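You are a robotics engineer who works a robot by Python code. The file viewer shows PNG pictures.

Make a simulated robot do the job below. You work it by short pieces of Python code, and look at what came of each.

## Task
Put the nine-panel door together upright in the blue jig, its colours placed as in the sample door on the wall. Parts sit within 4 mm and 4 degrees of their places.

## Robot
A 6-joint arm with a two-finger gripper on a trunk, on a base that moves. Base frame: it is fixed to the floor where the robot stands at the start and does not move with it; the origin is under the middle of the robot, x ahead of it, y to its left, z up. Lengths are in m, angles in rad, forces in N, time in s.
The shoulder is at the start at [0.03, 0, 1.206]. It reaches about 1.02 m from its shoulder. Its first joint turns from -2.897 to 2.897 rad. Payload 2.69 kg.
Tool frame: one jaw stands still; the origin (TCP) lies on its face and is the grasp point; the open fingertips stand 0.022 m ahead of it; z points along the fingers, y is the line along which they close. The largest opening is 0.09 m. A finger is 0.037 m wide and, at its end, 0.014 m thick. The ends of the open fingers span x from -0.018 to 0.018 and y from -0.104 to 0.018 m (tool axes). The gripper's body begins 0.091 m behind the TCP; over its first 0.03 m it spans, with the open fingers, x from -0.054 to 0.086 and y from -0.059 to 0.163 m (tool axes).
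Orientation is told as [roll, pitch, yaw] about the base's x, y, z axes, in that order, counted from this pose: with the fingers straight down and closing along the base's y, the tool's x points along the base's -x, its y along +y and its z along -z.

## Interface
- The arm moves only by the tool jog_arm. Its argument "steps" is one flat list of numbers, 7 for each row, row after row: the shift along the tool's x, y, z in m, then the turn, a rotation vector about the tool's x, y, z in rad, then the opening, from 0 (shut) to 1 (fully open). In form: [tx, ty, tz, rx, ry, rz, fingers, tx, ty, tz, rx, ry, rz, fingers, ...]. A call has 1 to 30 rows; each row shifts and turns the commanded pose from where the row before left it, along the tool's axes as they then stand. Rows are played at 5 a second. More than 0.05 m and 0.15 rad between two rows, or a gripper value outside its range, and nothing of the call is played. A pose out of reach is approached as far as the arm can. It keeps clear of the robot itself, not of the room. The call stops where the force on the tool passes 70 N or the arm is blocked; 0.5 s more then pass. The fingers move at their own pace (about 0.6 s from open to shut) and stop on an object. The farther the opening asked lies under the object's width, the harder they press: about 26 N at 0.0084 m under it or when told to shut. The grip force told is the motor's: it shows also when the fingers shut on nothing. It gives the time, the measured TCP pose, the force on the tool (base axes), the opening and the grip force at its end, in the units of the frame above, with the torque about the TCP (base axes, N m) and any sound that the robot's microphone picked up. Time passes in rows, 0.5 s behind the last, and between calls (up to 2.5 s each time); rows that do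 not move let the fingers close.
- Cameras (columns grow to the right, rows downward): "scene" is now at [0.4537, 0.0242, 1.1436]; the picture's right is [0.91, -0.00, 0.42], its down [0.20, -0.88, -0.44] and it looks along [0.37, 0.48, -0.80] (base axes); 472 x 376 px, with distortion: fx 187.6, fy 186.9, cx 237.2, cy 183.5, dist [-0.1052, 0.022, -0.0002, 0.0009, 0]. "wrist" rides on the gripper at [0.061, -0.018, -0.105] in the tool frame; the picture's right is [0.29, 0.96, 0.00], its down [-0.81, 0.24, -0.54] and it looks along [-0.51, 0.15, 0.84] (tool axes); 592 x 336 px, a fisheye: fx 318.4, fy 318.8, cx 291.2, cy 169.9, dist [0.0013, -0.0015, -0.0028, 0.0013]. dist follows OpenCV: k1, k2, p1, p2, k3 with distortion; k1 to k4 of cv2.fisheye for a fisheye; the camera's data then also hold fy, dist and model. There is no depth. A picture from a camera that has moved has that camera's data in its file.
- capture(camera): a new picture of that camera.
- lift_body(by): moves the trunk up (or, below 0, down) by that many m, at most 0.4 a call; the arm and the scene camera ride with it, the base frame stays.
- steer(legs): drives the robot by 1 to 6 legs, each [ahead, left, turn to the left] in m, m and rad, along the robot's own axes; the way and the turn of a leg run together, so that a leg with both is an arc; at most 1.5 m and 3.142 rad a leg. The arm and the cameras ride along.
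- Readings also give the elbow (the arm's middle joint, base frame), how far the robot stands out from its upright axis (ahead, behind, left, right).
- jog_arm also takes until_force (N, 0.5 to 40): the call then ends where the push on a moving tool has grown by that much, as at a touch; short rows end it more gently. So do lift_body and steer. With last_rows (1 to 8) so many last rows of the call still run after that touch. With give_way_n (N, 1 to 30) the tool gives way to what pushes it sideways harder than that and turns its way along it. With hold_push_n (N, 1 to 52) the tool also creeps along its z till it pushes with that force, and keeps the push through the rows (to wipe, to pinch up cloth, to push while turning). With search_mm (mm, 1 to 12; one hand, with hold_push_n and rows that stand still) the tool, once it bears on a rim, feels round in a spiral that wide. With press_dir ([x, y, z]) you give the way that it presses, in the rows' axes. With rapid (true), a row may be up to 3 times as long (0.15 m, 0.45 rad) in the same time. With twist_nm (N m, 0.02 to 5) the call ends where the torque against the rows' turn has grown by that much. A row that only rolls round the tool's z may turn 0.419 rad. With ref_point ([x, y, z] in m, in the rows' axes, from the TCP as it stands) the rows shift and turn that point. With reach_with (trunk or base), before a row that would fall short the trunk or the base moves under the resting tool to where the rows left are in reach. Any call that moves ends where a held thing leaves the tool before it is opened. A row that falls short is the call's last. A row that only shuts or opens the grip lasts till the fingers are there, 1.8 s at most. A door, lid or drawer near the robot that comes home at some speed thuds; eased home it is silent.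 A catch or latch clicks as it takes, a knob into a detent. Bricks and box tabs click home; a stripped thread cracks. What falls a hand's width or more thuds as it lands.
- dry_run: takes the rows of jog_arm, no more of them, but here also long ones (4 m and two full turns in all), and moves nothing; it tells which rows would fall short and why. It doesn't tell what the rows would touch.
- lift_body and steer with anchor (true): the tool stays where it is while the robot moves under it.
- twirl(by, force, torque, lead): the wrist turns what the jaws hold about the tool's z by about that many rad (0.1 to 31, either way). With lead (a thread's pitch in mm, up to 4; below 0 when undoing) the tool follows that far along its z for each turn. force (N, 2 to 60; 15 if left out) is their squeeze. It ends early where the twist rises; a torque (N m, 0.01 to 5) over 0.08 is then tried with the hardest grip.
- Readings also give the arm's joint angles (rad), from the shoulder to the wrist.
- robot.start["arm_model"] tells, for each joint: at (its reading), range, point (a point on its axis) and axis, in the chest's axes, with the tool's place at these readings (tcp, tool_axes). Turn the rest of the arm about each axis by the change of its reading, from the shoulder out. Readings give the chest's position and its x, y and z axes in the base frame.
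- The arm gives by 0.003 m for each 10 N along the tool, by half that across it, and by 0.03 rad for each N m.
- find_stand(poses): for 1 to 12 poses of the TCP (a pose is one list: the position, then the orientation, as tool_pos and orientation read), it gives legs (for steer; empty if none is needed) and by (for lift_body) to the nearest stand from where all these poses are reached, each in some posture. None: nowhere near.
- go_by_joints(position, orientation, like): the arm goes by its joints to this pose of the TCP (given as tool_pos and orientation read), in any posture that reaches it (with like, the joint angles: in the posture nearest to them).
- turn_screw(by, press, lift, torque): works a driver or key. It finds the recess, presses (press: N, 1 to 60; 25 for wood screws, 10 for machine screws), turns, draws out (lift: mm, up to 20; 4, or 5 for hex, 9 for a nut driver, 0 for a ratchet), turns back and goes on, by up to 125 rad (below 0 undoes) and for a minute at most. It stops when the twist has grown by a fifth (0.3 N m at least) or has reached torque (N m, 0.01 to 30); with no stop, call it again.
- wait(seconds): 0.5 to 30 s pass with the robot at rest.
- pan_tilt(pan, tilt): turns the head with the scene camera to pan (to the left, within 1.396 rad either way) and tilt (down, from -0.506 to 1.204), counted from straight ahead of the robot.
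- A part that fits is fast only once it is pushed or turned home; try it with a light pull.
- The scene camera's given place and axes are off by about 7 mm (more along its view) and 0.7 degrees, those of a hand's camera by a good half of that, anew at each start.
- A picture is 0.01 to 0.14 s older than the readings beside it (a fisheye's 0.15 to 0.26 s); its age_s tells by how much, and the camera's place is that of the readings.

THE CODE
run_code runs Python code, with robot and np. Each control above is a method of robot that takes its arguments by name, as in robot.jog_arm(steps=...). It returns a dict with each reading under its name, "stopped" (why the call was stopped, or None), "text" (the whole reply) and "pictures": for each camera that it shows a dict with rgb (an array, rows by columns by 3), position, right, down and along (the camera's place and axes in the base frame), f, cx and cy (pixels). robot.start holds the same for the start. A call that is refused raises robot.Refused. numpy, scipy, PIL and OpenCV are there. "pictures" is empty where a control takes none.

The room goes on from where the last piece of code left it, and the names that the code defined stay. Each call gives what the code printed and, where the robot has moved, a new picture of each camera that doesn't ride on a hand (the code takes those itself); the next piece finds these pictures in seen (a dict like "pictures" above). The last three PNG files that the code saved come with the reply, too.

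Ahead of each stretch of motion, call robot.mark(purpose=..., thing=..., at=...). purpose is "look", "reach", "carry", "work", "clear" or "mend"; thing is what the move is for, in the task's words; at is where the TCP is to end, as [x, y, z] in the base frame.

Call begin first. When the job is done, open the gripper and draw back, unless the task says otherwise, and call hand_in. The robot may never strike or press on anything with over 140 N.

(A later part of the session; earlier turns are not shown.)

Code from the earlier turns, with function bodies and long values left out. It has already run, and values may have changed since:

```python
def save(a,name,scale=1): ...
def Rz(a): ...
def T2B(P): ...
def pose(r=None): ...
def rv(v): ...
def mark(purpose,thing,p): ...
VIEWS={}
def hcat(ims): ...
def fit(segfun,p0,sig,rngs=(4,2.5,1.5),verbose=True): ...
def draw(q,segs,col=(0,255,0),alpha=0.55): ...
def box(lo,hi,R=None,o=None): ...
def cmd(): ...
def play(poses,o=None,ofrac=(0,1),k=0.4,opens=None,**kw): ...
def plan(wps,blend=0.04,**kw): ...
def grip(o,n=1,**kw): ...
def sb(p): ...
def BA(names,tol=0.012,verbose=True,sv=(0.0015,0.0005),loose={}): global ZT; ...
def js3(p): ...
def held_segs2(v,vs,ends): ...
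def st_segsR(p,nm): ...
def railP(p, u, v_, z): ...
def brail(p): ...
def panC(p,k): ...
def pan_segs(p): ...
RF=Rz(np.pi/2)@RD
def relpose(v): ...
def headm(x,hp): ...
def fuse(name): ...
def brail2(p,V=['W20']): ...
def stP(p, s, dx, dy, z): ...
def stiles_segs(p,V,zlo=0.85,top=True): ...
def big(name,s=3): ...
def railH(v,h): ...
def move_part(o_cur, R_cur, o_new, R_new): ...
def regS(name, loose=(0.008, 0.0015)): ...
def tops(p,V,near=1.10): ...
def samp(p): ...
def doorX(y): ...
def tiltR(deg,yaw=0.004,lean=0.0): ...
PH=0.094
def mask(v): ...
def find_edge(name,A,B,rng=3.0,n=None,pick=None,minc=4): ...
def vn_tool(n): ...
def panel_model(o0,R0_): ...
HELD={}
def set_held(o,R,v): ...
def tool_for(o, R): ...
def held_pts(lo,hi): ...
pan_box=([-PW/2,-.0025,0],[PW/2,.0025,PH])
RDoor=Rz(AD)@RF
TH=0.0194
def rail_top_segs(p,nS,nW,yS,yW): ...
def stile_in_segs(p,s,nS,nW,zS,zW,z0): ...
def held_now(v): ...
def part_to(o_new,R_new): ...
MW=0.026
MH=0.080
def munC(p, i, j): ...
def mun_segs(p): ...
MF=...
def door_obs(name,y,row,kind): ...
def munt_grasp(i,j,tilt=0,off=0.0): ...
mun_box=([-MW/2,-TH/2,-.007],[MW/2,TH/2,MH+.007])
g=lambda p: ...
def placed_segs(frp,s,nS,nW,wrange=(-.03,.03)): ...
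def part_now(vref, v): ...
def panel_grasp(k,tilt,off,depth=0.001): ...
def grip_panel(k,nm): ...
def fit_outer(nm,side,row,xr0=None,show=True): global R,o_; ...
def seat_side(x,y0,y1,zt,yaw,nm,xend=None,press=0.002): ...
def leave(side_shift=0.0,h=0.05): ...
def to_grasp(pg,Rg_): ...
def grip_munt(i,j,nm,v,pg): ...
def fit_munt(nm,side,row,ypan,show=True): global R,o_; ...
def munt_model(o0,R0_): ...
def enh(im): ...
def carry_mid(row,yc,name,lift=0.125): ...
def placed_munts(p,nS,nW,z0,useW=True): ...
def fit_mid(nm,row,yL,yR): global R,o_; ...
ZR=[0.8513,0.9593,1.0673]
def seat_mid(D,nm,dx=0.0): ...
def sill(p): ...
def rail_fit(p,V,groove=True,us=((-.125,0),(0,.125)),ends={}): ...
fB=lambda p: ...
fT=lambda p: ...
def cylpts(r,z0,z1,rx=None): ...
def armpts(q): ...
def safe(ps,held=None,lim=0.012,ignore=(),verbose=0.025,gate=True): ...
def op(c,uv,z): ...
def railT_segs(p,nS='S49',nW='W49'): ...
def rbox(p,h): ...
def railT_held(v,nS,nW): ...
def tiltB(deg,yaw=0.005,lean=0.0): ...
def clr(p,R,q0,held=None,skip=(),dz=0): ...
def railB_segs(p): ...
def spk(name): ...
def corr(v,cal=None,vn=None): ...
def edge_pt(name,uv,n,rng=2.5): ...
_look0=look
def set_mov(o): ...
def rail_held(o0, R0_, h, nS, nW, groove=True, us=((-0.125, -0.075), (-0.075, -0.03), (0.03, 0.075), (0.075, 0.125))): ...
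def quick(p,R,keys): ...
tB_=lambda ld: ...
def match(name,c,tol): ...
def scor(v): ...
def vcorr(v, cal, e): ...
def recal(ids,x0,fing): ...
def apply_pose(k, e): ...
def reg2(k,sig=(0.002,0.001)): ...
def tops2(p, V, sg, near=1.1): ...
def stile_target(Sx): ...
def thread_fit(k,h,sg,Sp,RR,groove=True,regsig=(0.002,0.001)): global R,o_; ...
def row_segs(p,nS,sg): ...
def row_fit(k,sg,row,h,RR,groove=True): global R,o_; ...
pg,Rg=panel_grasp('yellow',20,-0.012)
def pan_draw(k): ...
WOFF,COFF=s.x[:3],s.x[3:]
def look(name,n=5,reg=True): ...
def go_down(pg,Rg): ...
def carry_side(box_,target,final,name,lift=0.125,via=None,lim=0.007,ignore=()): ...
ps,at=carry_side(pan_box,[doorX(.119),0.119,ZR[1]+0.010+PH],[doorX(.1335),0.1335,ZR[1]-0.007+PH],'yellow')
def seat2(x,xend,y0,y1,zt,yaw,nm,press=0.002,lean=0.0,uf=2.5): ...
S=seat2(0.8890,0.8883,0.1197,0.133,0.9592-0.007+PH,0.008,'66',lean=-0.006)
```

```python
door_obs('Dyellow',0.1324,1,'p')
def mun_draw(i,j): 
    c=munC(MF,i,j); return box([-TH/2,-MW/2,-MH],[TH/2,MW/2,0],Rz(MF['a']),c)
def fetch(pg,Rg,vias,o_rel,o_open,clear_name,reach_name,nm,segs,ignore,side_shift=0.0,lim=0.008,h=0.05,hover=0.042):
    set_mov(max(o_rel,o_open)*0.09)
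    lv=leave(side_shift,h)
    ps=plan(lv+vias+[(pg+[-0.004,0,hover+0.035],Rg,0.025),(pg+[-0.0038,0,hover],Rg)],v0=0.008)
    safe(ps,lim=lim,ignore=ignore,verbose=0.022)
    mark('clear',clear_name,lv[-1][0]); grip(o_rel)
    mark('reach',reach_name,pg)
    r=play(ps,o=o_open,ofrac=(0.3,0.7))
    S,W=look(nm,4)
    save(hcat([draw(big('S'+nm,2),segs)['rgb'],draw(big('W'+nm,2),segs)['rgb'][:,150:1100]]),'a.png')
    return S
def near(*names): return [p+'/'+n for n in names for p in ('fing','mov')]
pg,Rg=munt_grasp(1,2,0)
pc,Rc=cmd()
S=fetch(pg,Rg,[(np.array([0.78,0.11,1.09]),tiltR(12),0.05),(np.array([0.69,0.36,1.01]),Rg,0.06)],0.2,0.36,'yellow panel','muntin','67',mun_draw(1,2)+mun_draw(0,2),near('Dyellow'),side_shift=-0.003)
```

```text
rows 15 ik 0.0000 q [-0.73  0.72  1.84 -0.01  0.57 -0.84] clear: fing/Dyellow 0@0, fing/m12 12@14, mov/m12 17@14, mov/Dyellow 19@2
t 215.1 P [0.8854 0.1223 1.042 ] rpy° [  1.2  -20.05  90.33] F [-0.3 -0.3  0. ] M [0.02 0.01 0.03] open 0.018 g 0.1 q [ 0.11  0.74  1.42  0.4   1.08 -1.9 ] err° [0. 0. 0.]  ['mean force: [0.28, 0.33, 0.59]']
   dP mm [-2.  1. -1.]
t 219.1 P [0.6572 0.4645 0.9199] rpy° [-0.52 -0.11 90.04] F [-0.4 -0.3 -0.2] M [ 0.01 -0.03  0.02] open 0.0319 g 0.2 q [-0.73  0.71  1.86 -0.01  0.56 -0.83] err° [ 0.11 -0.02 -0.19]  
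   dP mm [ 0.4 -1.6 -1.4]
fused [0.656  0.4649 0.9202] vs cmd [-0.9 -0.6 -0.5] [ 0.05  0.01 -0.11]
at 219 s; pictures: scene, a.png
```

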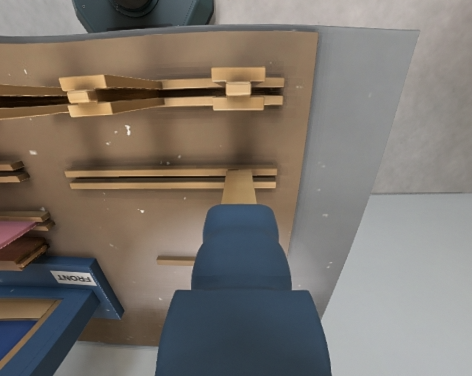

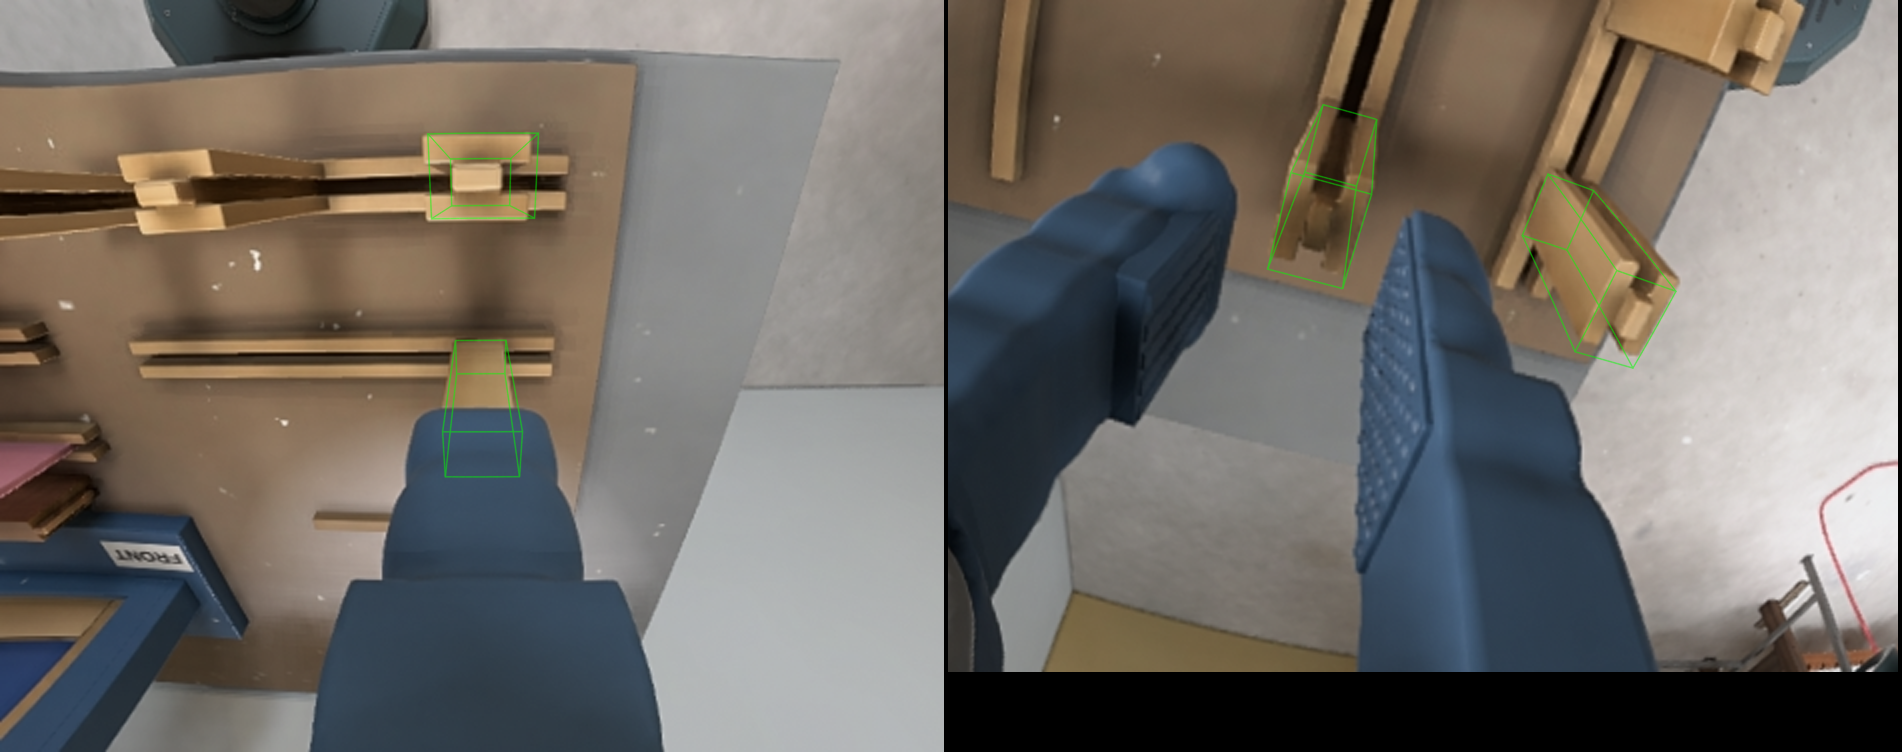

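```python
pg=pg+[0,-0.001,0]
r=go_down(pg,Rg)
p_,_=pose()
grip_munt(1,2,'68',dict(tp=p_),pg); set_mov(0.0195)
def carry_munt(yh,yf,row,side_y=0.16):
    pc,Rc=cmd(); hp,hR=tool_for(np.array([doorX(yh),yh,ZR[row]+0.017+MH]),RDoor)
    zz=max(pc[2]+0.135,hp[2]+0.025)
    w=[(pc+[0,0,0.12],Rc,0.04),(np.array([0.765,min(pc[1],hp[1]+0.04),zz]),hR,0.07),(hp+[-0.02,0,0.014],hR,0.018),(hp,hR)]
    ps=plan(w,v0=0.008)
    safe(ps,held_pts(*mun_box),lim=0.006,ignore=['held/table'],verbose=0.022)
    mark('carry','muntin',tool_for(np.array([doorX(yf),yf,ZR[row]+MH]),RDoor)[0])
    return play(ps)
r=carry_munt(0.0705,0.0852,1)
S,W=look('69',5)
HELD['o'][2]+=0.0015
D,top=fit_munt('69',1,1,0.1326)
```

```text
t 220.1 P [0.6605 0.4645 0.8794] rpy° [-0.52  0.   90.04] F [-0.4  0.2 -0.6] M [ 0.01 -0.01  0.02] open 0.0319 g 0.0 q [-0.72  0.8   1.84 -0.01  0.5  -0.84] err° [ 0.   -0.02 -0.19]  
   dP mm [-0.  -0.6  0.1]
t 221.1 P [0.6586 0.4647 0.8796] rpy° [-0.97  0.11 90.67] F [0.9 0.1 1.9] M [ 0.05  0.02 -0.02] open 0.0188 g 25.5 q [-0.73  0.79  1.84 -0.02  0.49 -0.83] err° [-0.11 -0.47  0.52]  
   dP mm [-2.3 -0.2  0.3]
fused [0.6587 0.4645 0.8786] vs cmd [-2.2 -0.4 -0.8] [-0.13 -0.37  0.44]
[-0.0016 -0.0087 -0.0025]
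rows 15 ik 0.0000 q [ 0.07  0.69  1.45  0.    1.   -1.65] clear: mov/Dyellow 2@13, held/Dyellow 7@13, fing/Dyellow 7@14, held/rail1 9@14, held/table 11@0
Traceback (most recent call last):
  File "code142", line 13, in <module>
    r=carry_munt(0.0705,0.0852,1)
  File "code142", line 10, in carry_munt
    safe(ps,held_pts(*mun_box),lim=0.006,ignore=['held/table'],verbose=0.022)
    ~~~~^^^^^^^^^^^^^^^^^^^^^^^^^^^^^^^^^^^^^^^^^^^^^^^^^^^^^^^^^^^^^^^^^^^^^
  File "code84", line 34, in safe
    if gate: assert not bad and E.max()<0.002,('unsafe',bad,E.max())
                    ^^^^^^^^^^^^^^^^^^^^^^^^^
AssertionError: ('unsafe', [('mov', 'Dyellow')], np.float64(1.1142156546318109e-06))
at 221 s; pictures: scene
```

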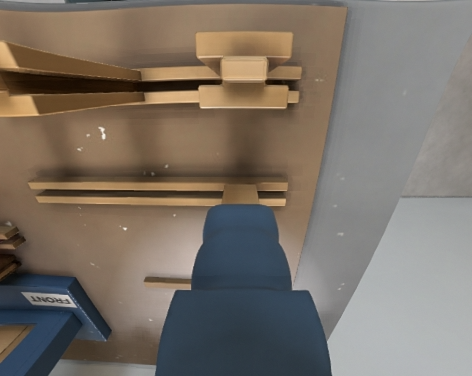

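```python
def carry_munt(yh,yf,row):
    pc,Rc=cmd(); hp,hR=tool_for(np.array([doorX(yh),yh,ZR[row]+0.017+MH]),RDoor); s=np.sign(yf-yh)
    zz=max(pc[2]+0.135,hp[2]+0.03)
    w=[(pc+[0,0,0.12],Rc,0.04),(np.array([0.765,min(pc[1],hp[1]+0.03),zz]),hR,0.07),(hp+[-0.006,-s*0.005,0.024],hR,0.012),(hp,hR)]
    ps=plan(w,v0=0.008)
    safe(ps,held_pts(*mun_box),lim=0.006,ignore=['held/table'],verbose=0.022)
    mark('carry','muntin',tool_for(np.array([doorX(yf),yf,ZR[row]+MH]),RDoor)[0])
    return play(ps)
r=carry_munt(0.0705,0.0852,1)
S,W=look('69',5)
HELD['o'][2]+=0.001
D,top=fit_munt('69',1,1,0.1326)
```

```text
rows 16 ik 0.0000 q [ 0.07  0.69  1.45  0.    1.   -1.65] clear: fing/Dyellow 7@15, held/Dyellow 8@15, mov/Dyellow 9@15, held/rail1 9@15, held/table 11@0
t 225.4 P [0.8788 0.0696 1.0546] rpy° [-0.11  0.06 90.62] F [ 0.3 -0.8  0.4] M [0.01 0.02 0.02] open 0.0188 g 25.8 q [ 0.06  0.67  1.47  0.    0.99 -1.65] err° [ 0.07 -0.15  0.08]  
   dP mm [-1.   0.8  0.4]
fused [0.8785 0.0702 1.0546] vs cmd [-0.9  1.   0.3] [ 0.06 -0.13  0.07]
reg S69 14 [ 0.3  0.2 -0.6] [ 1.2 -1.1 -0.1]
x=0.0007(0.2)  y=-0.0001(0.1)  z=0.0012(0.3)  rx=0.0071(2.7)  ry=0.0009(2.8)  rz=-0.0044(6.4)
0S69:0.1/2 | 1S69:-0.2/1 | 2S69:1.1/1 | 3W69:0.1/2 | 5W69:-0.5/5 | 6W69:0.1/4 | 7W69:0.1/1 | 8W69:-0.3/1 | 9W69:-1.2/1 | 10W69:0.5/1 | 12W69:0.4/1 | 13W69:-0.1/1 | 14W69:0.0/1
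muntin top [0.8873 0.0711 1.055 ] tenon [0.8882 0.0711 0.968 ] rot° [ 0.0369 -0.6028  0.5241]
xr=0.8887(0.1)  ar=0.0032(1.4)  zr=0.9604(0.2)
0S69:0.2/4 | 1S69:0.3/6 | 2W69:-0.4/5 | 3S69:-0.1/5 | 4S69:0.3/6 | 5W69:0.8/4 | 6S69:-0.1/5 | 7S69:-0.4/6 | 8W69:-0.6/4 | 9S69:0.2/5 | 10S69:-0.1/6 | 11W69:0.4/4
x=-0.0003(0.4)  y=0.0010(0.1)  z=0.0003(0.2)  rx=0.0006(14.5)  ry=-0.0001(2.9)  rz=0.0049(4.3)
0S69:0.0/2 | 1S69:-0.0/8 | 3W69:-0.4/7 | 4W69:0.3/4
panel free corner top [0.8872 0.0917 1.0464] bottom [0.8873 0.0917 0.9524] stile corner [0.8874 0.1742 1.0464]
at 225 s; pictures: scene, a.png
```

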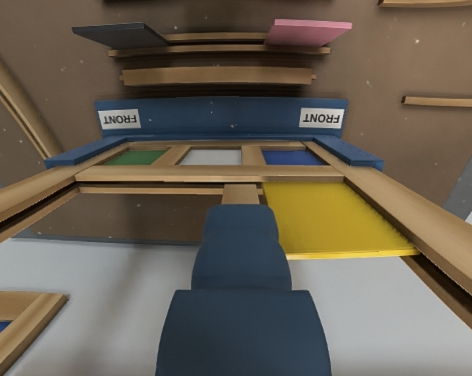

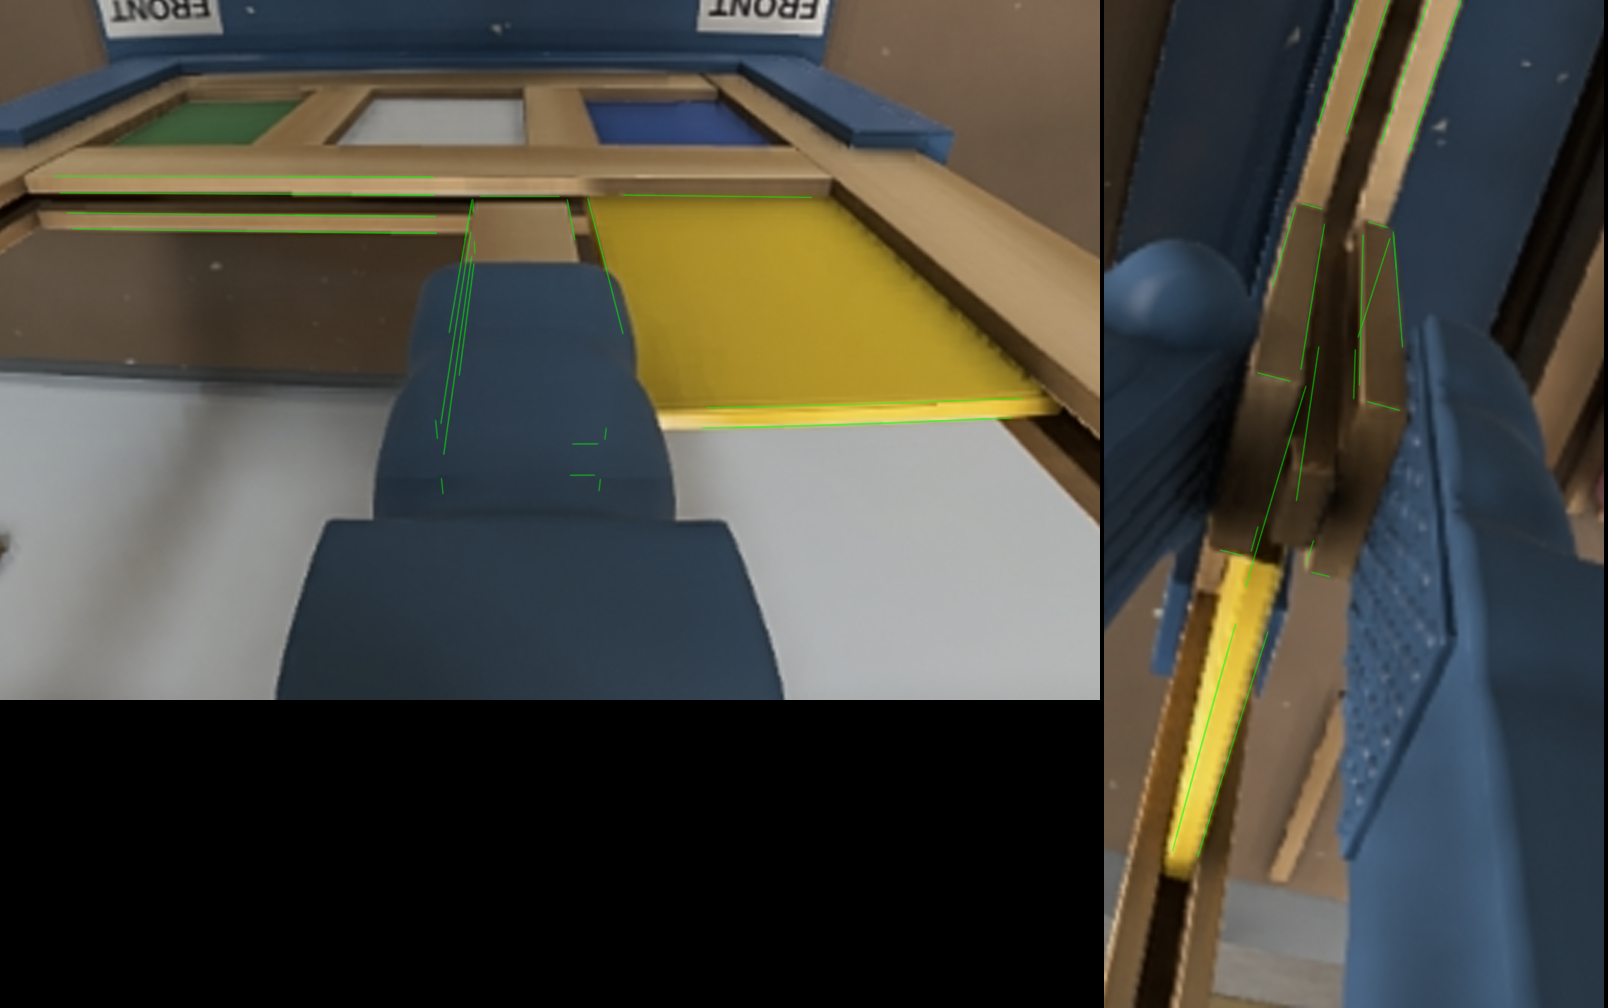

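```python
S=seat2(0.8886,0.8881,0.0711,0.0852,0.9600+MH,0.004,'70',lean=-0.005)
print(part_now(VIEWS['S69'],S)[0])
```

```text
rows 9
t 227.5 P [0.8787 0.0835 1.0377] rpy° [ 0.4   0.   90.67] F [-0.2 -0.3  0.1] M [-0.    0.02  0.  ] open 0.0188 g 25.2 q [ 0.04  0.7   1.47  0.    0.98 -1.62] err° [0.13 0.11 0.4 ]  
   dP mm [-1.   0.2  0.2]
fused [0.8794 0.0834 1.038 ] vs cmd [ 0.  -0.1  0.5] [0.1  0.08 0.19]
[0.8881 0.0843 1.0383]
at 228 s; pictures: scene, a.png
```

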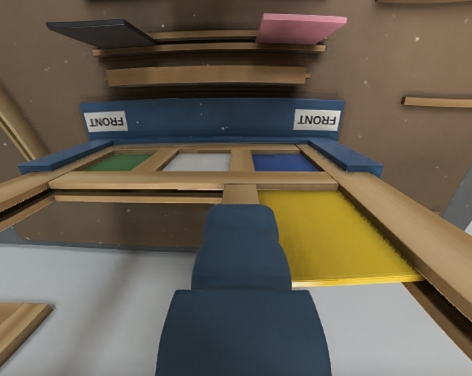

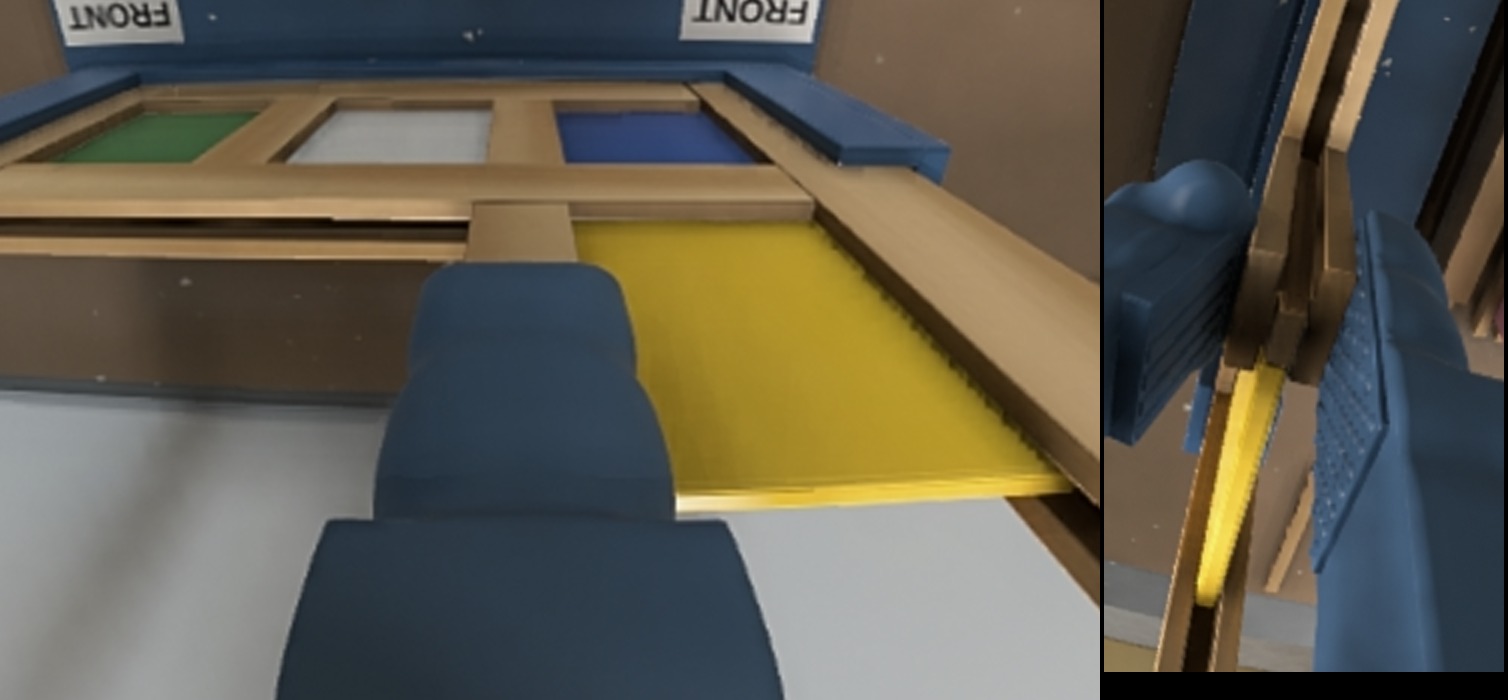

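```python
pc,Rc=cmd()
r=play([(pc+[0,0.0012,0],Rc),(pc+[0.0002,0.0012,-0.002],Rc),(pc+[0.0002,0.0012,-0.004],Rc)],until_force=2.5)
S,W=look('71',5)
print(part_now(VIEWS['S69'],S)[0])
regS('S71',(0.001,0.0005))
def placed_one(nS,y,row):
    def g(p):
        P=lambda dx,dy,z:[p['x']+dx,p['y']+dy,ZR[row]+z]
        return [(P(-TH/2,s*MW/2,.002),P(-TH/2,s*MW/2,.022),[nS]) for s in (1,-1)]+[(P(-TH/2,-.011,0),P(-TH/2,.011,0),[nS])]
    return fit(g,dict(x=doorX(y),y=y),dict(x=.001,y=.002),rngs=(2.5,1.5),verbose=2)
placed_one('S71',0.0853,1)
save(hcat([big('S71',5)['rgb'][700:1100,900:1600],big('W71',3)['rgb'][100:700,650:1050]]),'a.png')
```

```text
t 228.6 P [0.8789 0.0838 1.038 ] rpy° [ 0.4   0.   90.67] F [0.1 0.1 0.7] M [ 0.    0.01 -0.01] open 0.0188 g 26.3 q [ 0.04  0.7   1.47  0.    0.98 -1.62] err° [0.08 0.06 0.24] stopped in row 3: the force on the tool changed by as much as was asked; the commanded pose now lies on the row's line, as far along as the tool got ["stopped in row 3: the force on the tool changed by as much as was asked; the commanded pose now lies on the row's line, as far along as the tool got"]
   dP mm [-0.6 -0.8  4.4]
fused [0.8799 0.0843 1.0377] vs cmd [ 1.   0.5 -0.3] [-0.01 -0.02 -0.08]
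[0.8887 0.0852 1.038 ]
reg S71 13 [ 0.4  0.8 -0.4] [ 1.1 -1.1 -0.4]
x=0.8897(0.2)  y=0.0854(0.2)
0S71:-0.0/1 | 1S71:0.0/1 | 2S71:0.1/2
at 229 s; pictures: scene, a.png
```

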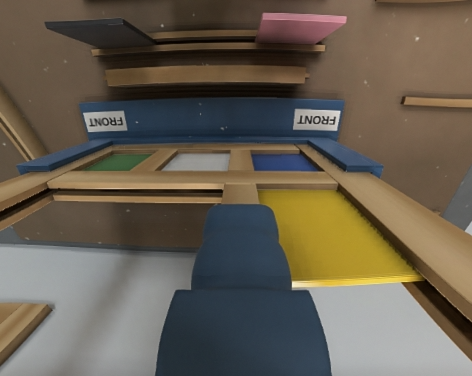

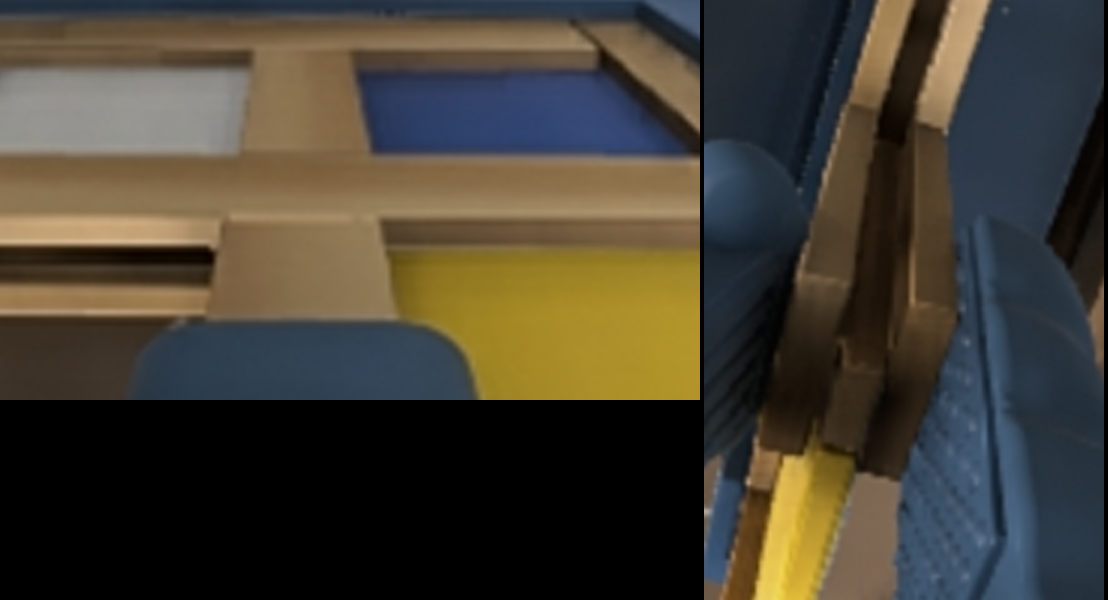

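```python
door_obs('Dm1L',0.0853,1,'m')
pg,Rg=panel_grasp('pink',-28,0.015)
S=fetch(pg,Rg,[(np.array([0.78,0.085,1.075]),tiltR(-3),0.04)],0.34,0.18,'muntin','pink panel','72',pan_draw('pink')+pan_draw('teal'),near('Dm1L','Dyellow'))
```

```text
rows 9 ik 0.0000 q [-0.33  0.72  1.96 -0.7   0.76 -0.66] clear: fing/Dm1L 1@0, mov/Dm1L 6@1, fing/Dyellow 8@0, fing/pink 11@8, mov/Dyellow 13@1
t 229.7 P [0.8797 0.0849 1.0374] rpy° [ 0.4   0.   90.67] F [-0.8  0.4  0.5] M [ 0.01  0.03 -0.03] open 0.0305 g 0.1 q [ 0.04  0.7   1.47  0.    0.98 -1.62] err° [0. 0. 0.]  ['mean force: [-0.06, 0.03, 0.17]']
   dP mm [ 0.8  1.1 -0.6]
t 232.7 P [0.7318 0.1634 0.9222] rpy° [-0.29 28.13 89.93] F [ 0.6 -0.4 -0.8] M [ 0.02 -0.03  0.03] open 0.0166 g 0.1 q [-0.33  0.72  1.96 -0.7   0.77 -0.65] err° [-0.13 -0.25 -0.28]  
   dP mm [ 1.3  2.4 -1.3]
fused [0.7322 0.1626 0.9223] vs cmd [ 1.2  0.6 -0.7] [-0.11 -0.13 -0.15]
at 233 s; pictures: scene, a.png
```

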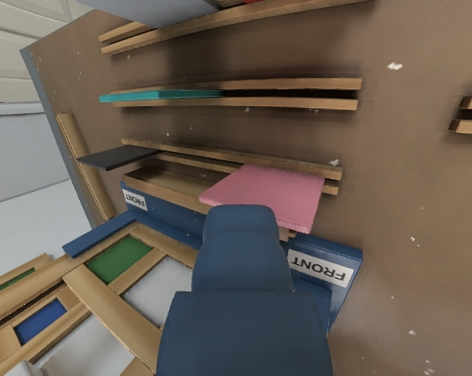

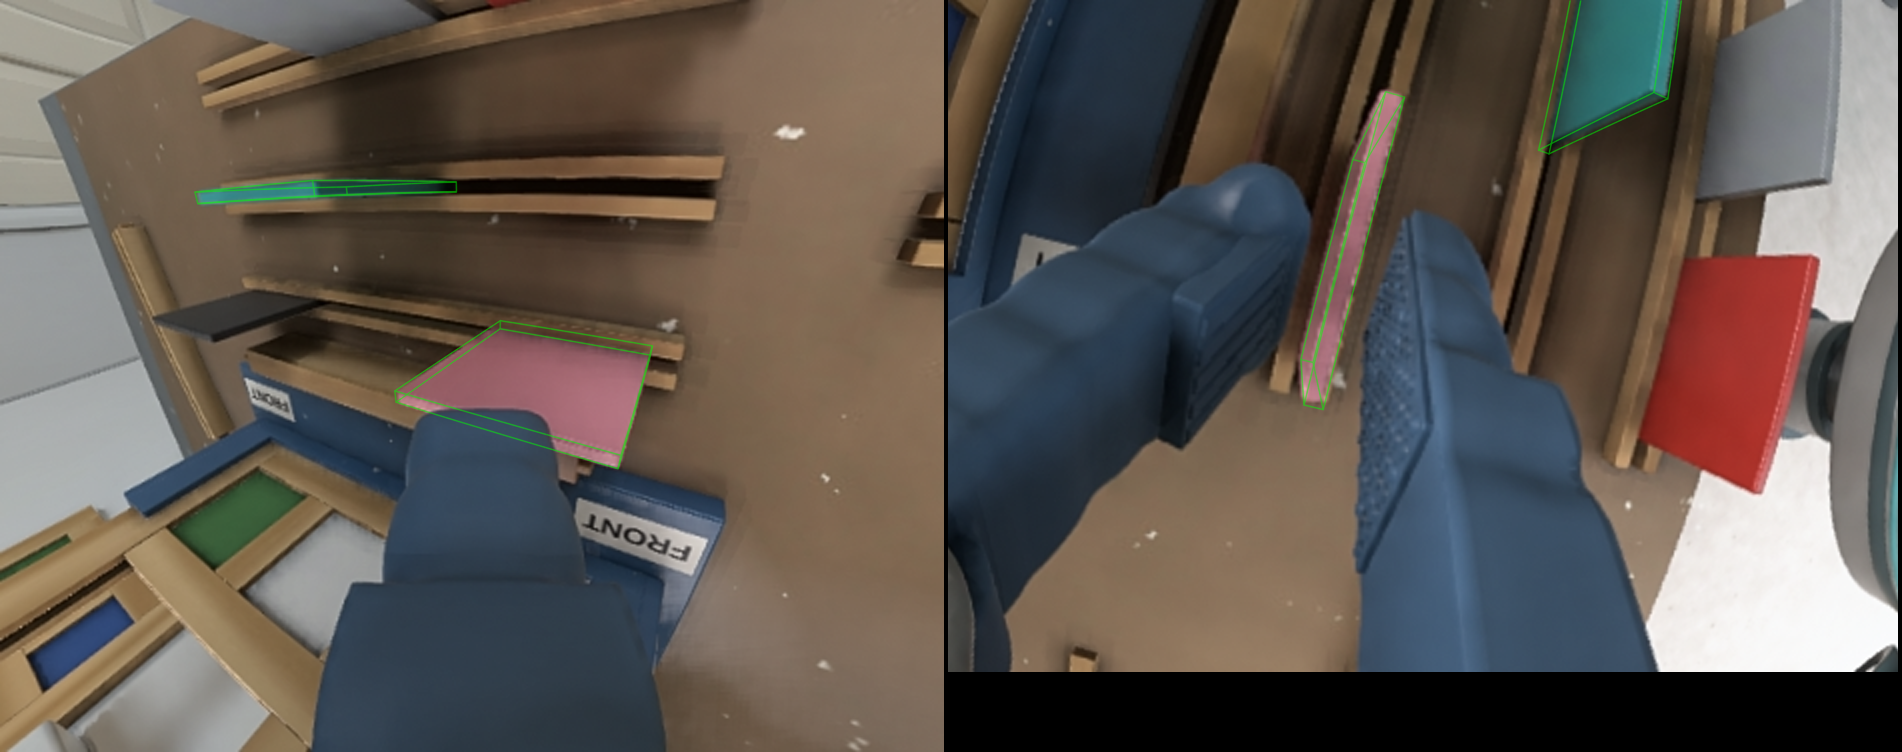

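```python
r=go_down(pg,Rg)
grip_panel('pink','73'); set_mov(0.006)
def carry_side(box_,target,final,name,lift=0.125,lim=0.007,ignore=(),xv=0.785):
    pc,Rc=cmd()
    hp,hR=tool_for(np.array(target),RDoor)
    w=[(pc+[0,0,lift],Rc,0.03),(np.array([xv,hp[1]+0.05*(pc[1]-hp[1]),max(pc[2]+lift+0.01,hp[2]+0.03)]),hR,0.05),(hp+[-0.014,0,0.014],hR,0.015),(hp,hR)]
    ps=plan(w,v0=0.008)
    safe(ps,held_pts(*box_),lim=lim,ignore=['held/table','held/rackstrip']+list(ignore),verbose=0.025)
    mark('carry',name,tool_for(np.array(final),RDoor)[0])
    return play(ps)
r=carry_side(pan_box,[doorX(-.045),-0.045,ZR[1]+0.010+PH],[doorX(-.06),-0.06,ZR[1]-0.007+PH],'pink panel')
S,W=look('74',5)
D=fit_outer('74',-1,1)
```

```text
t 233.6 P [0.7356 0.1611 0.8805] rpy° [-0.17 28.25 89.93] F [-0.   0.4 -0.8] M [ 0.01 -0.01 -0.01] open 0.0166 g 0.1 q [-0.33  0.81  1.93 -0.75  0.72 -0.59] err° [-0.25 -0.15 -0.33]  
   dP mm [ 1.3  0.  -1. ]
t 234.6 P [0.7354 0.1614 0.8809] rpy° [ 0.06 28.3  90.04] F [-0.2 -0.5 -0.1] M [0.01 0.08 0.01] open 0.0058 g 25.4 q [-0.33  0.81  1.93 -0.75  0.72 -0.59] err° [-0.21  0.11 -0.19]  ['mean force: [-0.3, -0.06, 0.09]']
   dP mm [ 0.6  0.3 -0.2]
fused [0.736  0.1612 0.8811] vs cmd [1.2 0.1 0. ] [-0.22  0.08 -0.14]
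[ 0.014  -0.0019  0.006 ]
rows 11 ik 0.0000 q [ 0.05  0.74  1.42 -0.58  1.06 -1.31] clear: held/rackstrip 0@0, held/table 5@0, held/stileR 8@10, held/rail1 9@10
t 237.9 P [ 0.8872 -0.0293  1.0618] rpy° [ 0.86 28.25 90.56] F [ 0.2  0.  -1.3] M [ 0.01 -0.02 -0.03] open 0.0058 g 24.7 q [ 0.04  0.72  1.44 -0.58  1.05 -1.3 ] err° [ 0.07 -0.06  0.26]  
   dP mm [ 0.2  0.6 -0.5]
fused [ 0.887  -0.0296  1.0621] vs cmd [0. 0. 0.] [ 0.05 -0.    0.07]
reg S74 13 [ 0.9  0.7 -1.8] [ 1.1 -1.4 -0.4]
x=-0.0012(0.2)  y=0.0009(0.1)  z=0.0013(0.2)  rx=0.0103(1.6)  ry=0.0121(3.6)  rz=0.0018(1.8)
0W74:-0.0/4 | 2S74:0.1/1 | 3S74:0.2/8 | 4S74:-0.2/8 | 5W74:-0.0/2 | 7W74:0.8/3 | 8S74:0.2/8 | 9W74:0.1/1
panel top [ 0.8881 -0.0435  1.0622] bottom [ 0.8891 -0.0445  0.9682] rot° [-0.6096 -0.6187  0.2403]
xr=0.8894(0.1)  ar=0.0045(1.2)  zr=0.9596(0.2)  xs=0.8893(0.1)  ys=-0.0940(0.1)  lx=0.0005(1.6)  ly=-0.0019(2.2)
0S74:0.2/9 | 1W74:-0.5/5 | 2S74:-0.0/9 | 3W74:0.9/5 | 4S74:-0.2/9 | 5W74:-0.4/5 | 6W74:-0.3/2 | 7S74:-0.0/9 | 8W74:1.1/3 | 9W74:0.9/2 | 10S74:0.0/8 | 11S74:-0.2/8 | 12S74:-0.2/11 | 13S74:-0.5/11 | 14S74:0.5/12 | 15S74:0.3/12 | 16W74:-0.1/5 | 17W74:0.2/4
at 238 s; pictures: scene, a.png
```

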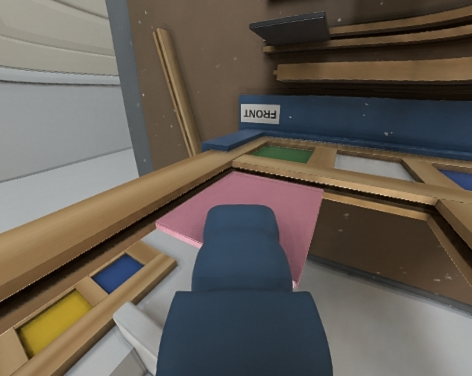

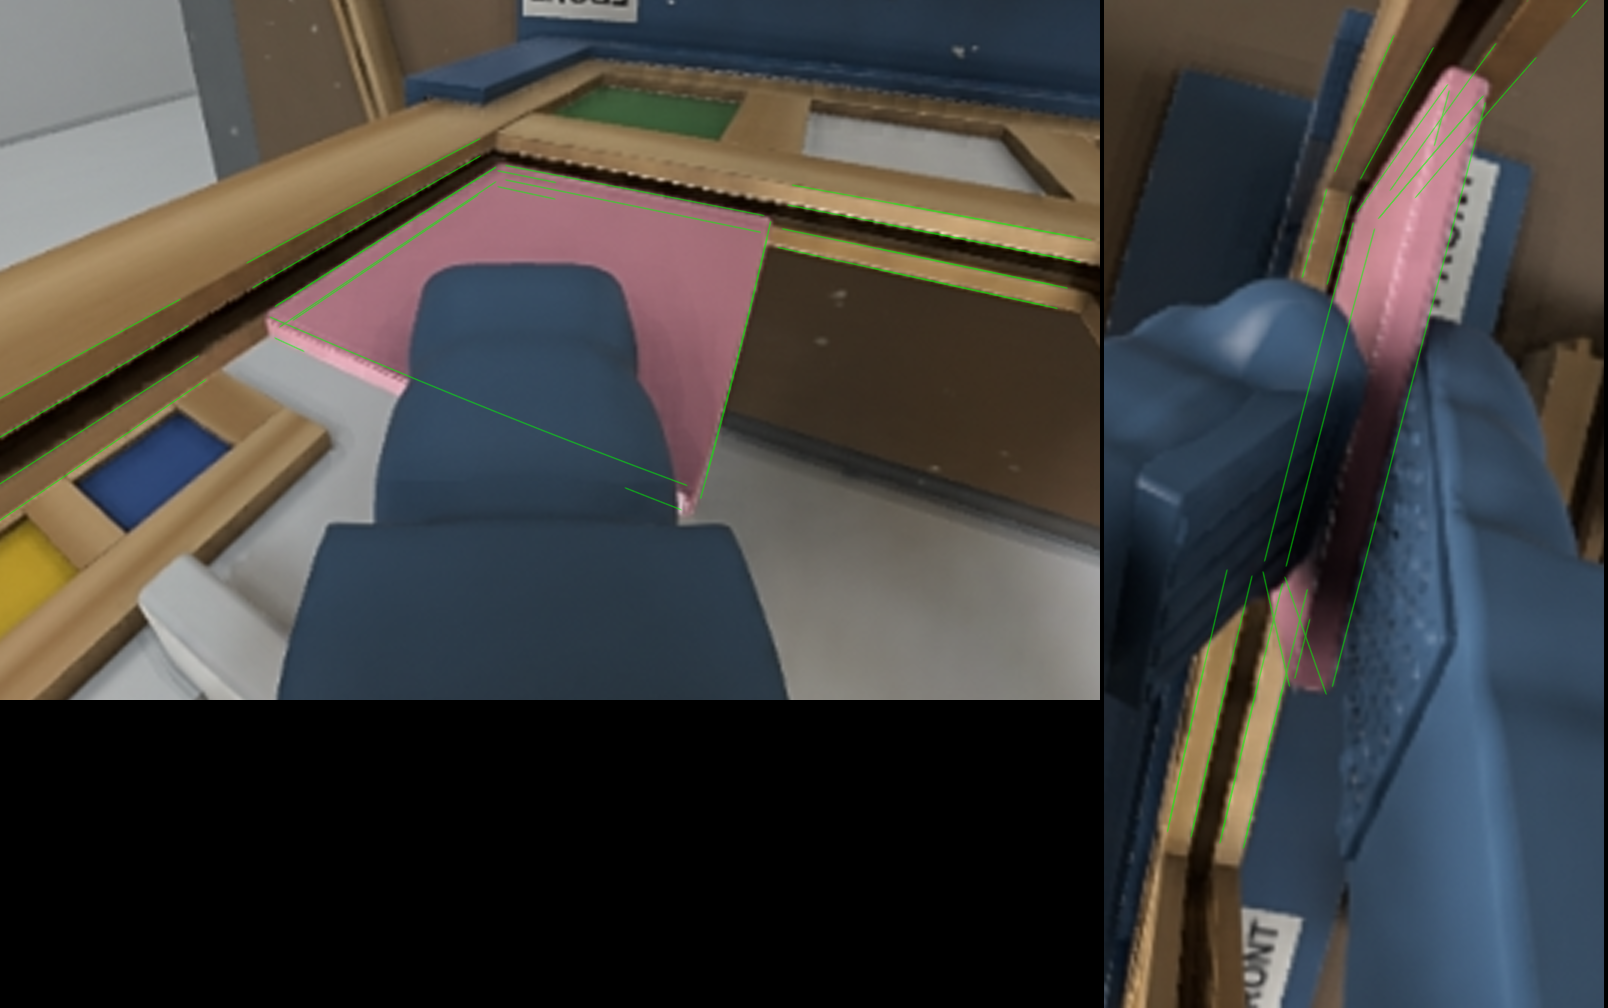

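```python
S=seat2(0.8890,0.8888,-0.044,-0.0595,0.9596-0.007+PH,0.003,'75',press=0.003)
print(part_now(VIEWS['S74'],S)[0])
```

```text
rows 9
t 240.5 P [ 0.8889 -0.0443  1.0447] rpy° [ 1.55 27.73 90.85] F [0.1 0.5 0. ] M [-0.04 -0.03  0.  ] open 0.0058 g 25.0 q [ 0.07  0.75  1.43 -0.58  1.02 -1.32] err° [-0.05 -0.04  0.19] stopped in row 9: the force on the tool changed by as much as was asked; the commanded pose now lies on the row's line, as far along as the tool got ["stopped in row 9: the force on the tool changed by as much as was asked; the commanded pose now lies on the row's line, as far along as the tool got"]
   dP mm [1.2 1.3 1. ]
fused [ 0.8883 -0.0449  1.0447] vs cmd [-0.6 -0.6  0. ] [-0.01 -0.01 -0.05]
[ 0.8893 -0.0588  1.0447]
at 240 s; pictures: scene, a.png
```

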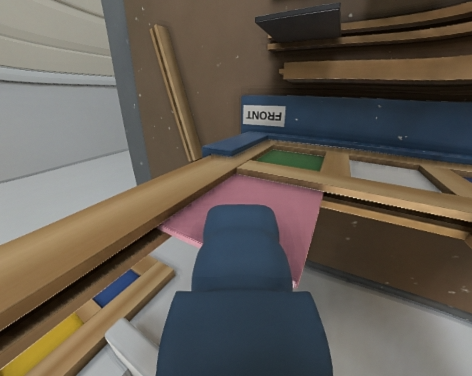

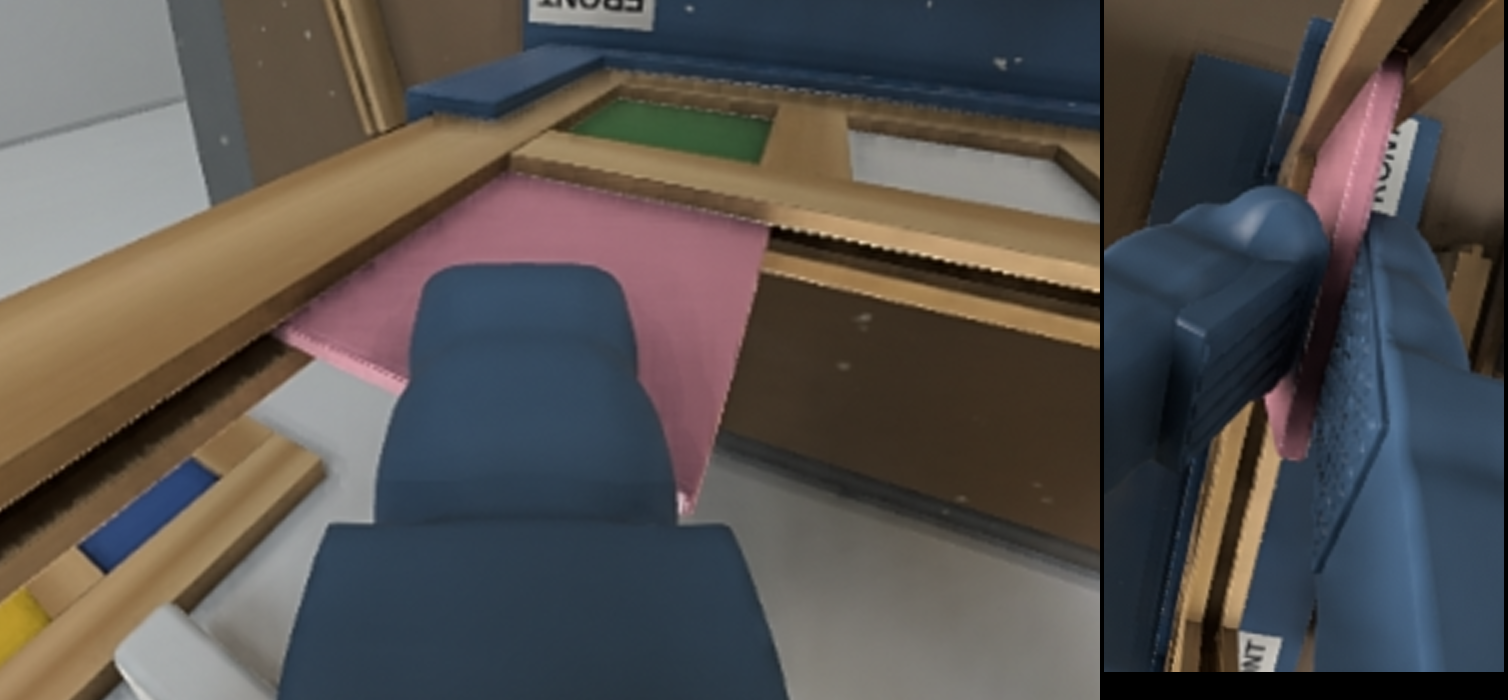

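```python
door_obs('Dpink',-0.0588,1,'p')
pg,Rg=munt_grasp(0,0,-14)
S=fetch(pg,Rg,[(np.array([0.77,-0.01,1.09]),tiltR(-24),0.05),(np.array([0.62,0.24,1.0]),Rg,0.06)],0.2,0.36,'pink panel','muntin','76',mun_draw(0,0)+mun_draw(0,1),near('Dpink'),side_shift=0.003)
```

```text
rows 15 ik 0.0000 q [-0.68  0.55  2.27 -0.42  0.5  -0.52] clear: fing/Dpink 0@0, fing/m00 8@14, mov/m00 14@14, body/stileR 16@0, mov/Dpink 19@2
t 241.0 P [ 0.8892 -0.0449  1.0444] rpy° [ 1.55 27.67 90.27] F [ 0.4  0.1 -0.7] M [0.   0.01 0.02] open 0.018 g 0.1 q [ 0.07  0.75  1.42 -0.57  1.03 -1.32] err° [ 0.06  0.   -0.57]  ['mean force: [-0.66, 0.54, 0.0]']
   dP mm [ 0.3 -0.6 -0.3]
t 245.0 P [0.5743 0.3055 0.9228] rpy° [-0.4  13.81 89.87] F [0.  0.6 0.2] M [-0.01 -0.01  0.  ] open 0.0321 g 0.0 q [-0.67  0.55  2.26 -0.41  0.51 -0.52] err° [ 0.19  0.1  -0.39]  
   dP mm [ 1.6 -0.3  1.5]
fused [0.5745 0.3059 0.9218] vs cmd [ 1.2  0.2 -0.1] [ 0.09  0.03 -0.23]
at 245 s; pictures: scene, a.png
```

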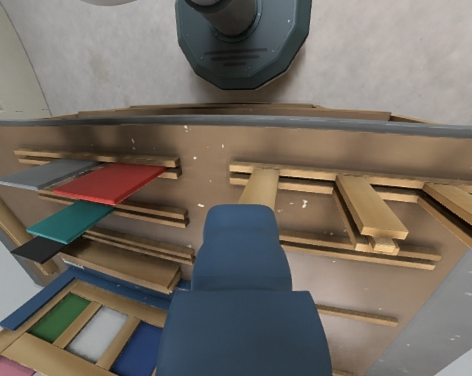

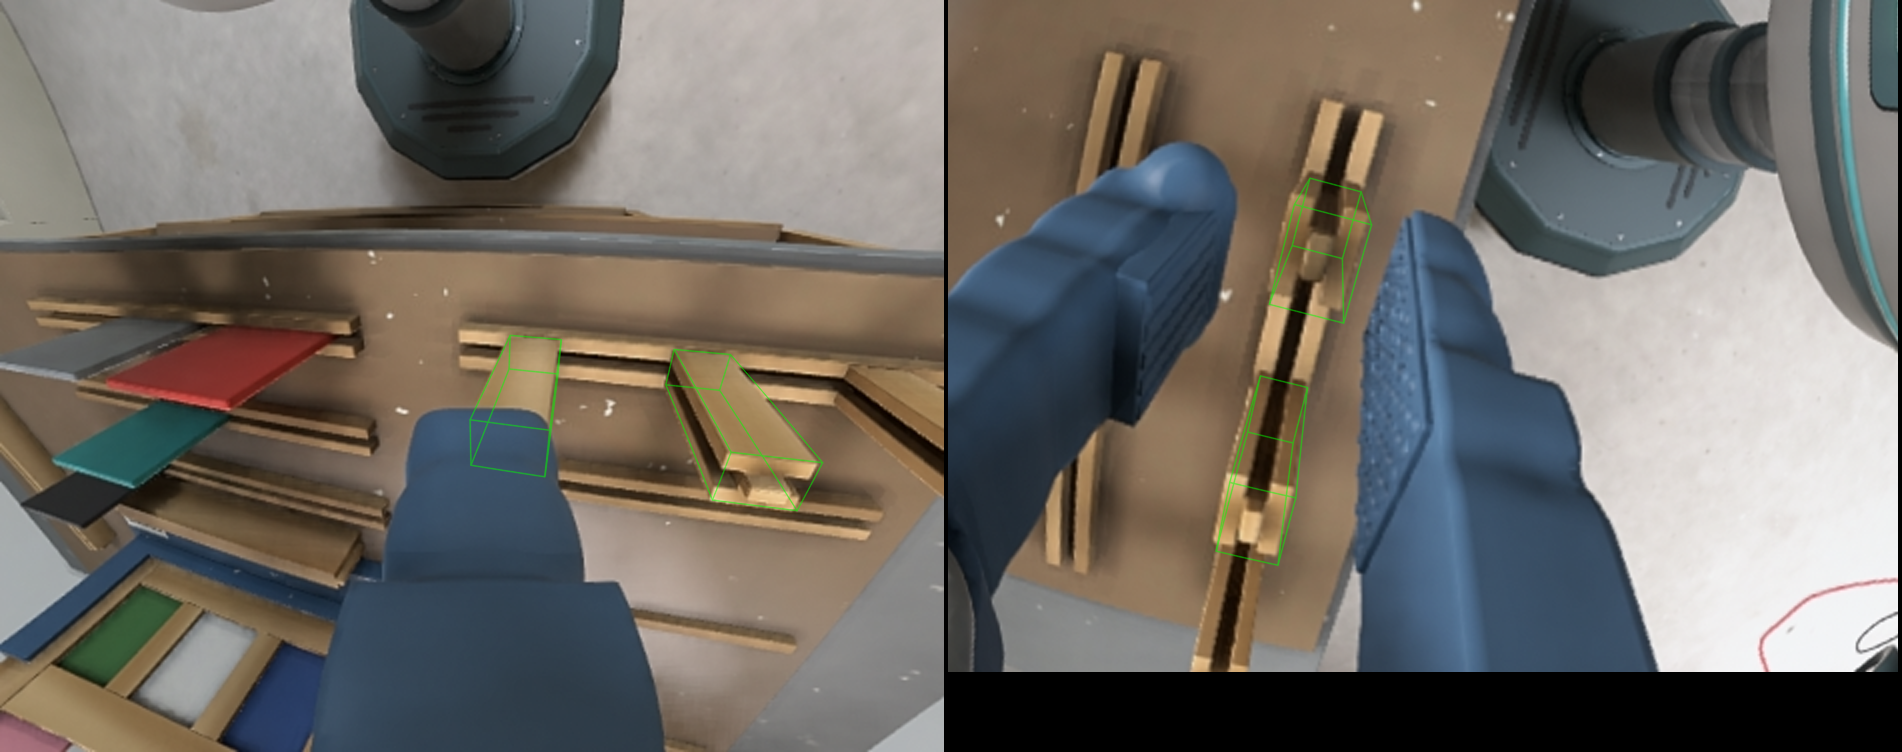

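```python
pg=pg+[0,-0.001,0]
r=go_down(pg,Rg)
p_,_=pose()
grip_munt(0,0,'77',dict(tp=p_),pg); set_mov(0.0195)
HELD['o']+=HELD['R']@[0.001,0,0.001]
r=carry_munt(0.0035,-0.0115,1)
S,W=look('78',5)
D,top=fit_munt('78',-1,1,-0.059)
```

```text
t 246.0 P [0.5768 0.3041 0.8794] rpy° [-0.29 13.92 89.81] F [ 0.6 -0.  -0.2] M [-0.01  0.01 -0.05] open 0.0321 g 0.0 q [-0.67  0.66  2.25 -0.49  0.42 -0.43] err° [ 0.08  0.21 -0.47]  
   dP mm [ 0.4 -0.7  0.1]
t 247.0 P [0.5769 0.3055 0.8796] rpy° [-0.23 14.04 89.81] F [-0.8  0.2  0.6] M [-0.01  0.06  0.04] open 0.0187 g 25.5 q [-0.67  0.66  2.24 -0.48  0.43 -0.44] err° [-0.07  0.18 -0.3 ]  
   dP mm [0.4 1.  0.3]
fused [0.5768 0.3053 0.8794] vs cmd [0.3 0.8 0. ] [-0.04  0.21 -0.27]
[-0.     -0.0087 -0.0019]
rows 15 ik 0.0000 q [ 0.08  0.71  1.43 -0.29  1.02 -1.5 ] clear: fing/Dpink 6@14, mov/Dpink 6@14, held/Dpink 8@14, held/table 9@0, held/rail1 9@14
t 251.1 P [0.8792 0.0054 1.057 ] rpy° [ 0.52 13.92 89.93] F [-0.1 -0.1 -0.2] M [-0.    0.02  0.01] open 0.0187 g 25.9 q [ 0.08  0.69  1.45 -0.29  1.01 -1.49] err° [ 0.09 -0.22 -0.03]  
   dP mm [-0.8  1.3  1.1]
fused [0.8797 0.0051 1.057 ] vs cmd [0.1 0.5 0.7] [ 0.01 -0.1  -0.02]
reg S78 13 [ 0.7 -0.  -0.5] [ 1.2 -1.6  0.1]
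x=-0.0005(0.2)  y=0.0004(0.1)  z=0.0028(0.4)  rx=0.0002(3.7)  ry=0.0049(3.0)  rz=-0.0057(6.5)
0S78:0.1/2 | 1S78:-0.2/1 | 2S78:0.8/1 | 3W78:-0.1/1 | 5W78:-0.5/2 | 6W78:0.3/2 | 8W78:-0.3/1 | 9W78:-0.2/1 | 10W78:0.6/1 | 12W78:0.9/1 | 13W78:-0.1/1 | 14W78:0.2/1
muntin top [0.888  0.0049 1.0551] tenon [0.8883 0.0046 0.9681] rot° [-0.2376 -0.2014  0.4689]
xr=0.8886(0.1)  ar=0.0030(1.9)  zr=0.9605(0.3)
0S78:0.4/4 | 1W78:-0.3/3 | 2S78:-0.1/4 | 3W78:1.1/2 | 4S78:-0.2/4 | 5W78:-0.3/2 | 6S78:-0.0/4 | 7W78:0.7/1
x=-0.0002(0.5)  y=0.0005(0.1)  z=0.0007(0.2)  rx=-0.0015(13.9)  ry=-0.0000(2.9)  rz=0.0069(4.3)
0S78:0.0/2 | 1S78:0.0/6 | 3W78:0.0/8 | 4W78:-0.0/4
panel free corner top [ 0.8886 -0.0175  1.046 ] bottom [ 0.8884 -0.0175  0.952 ] stile corner [ 0.8882 -0.1     1.046 ]
at 251 s; pictures: scene, a.png
```

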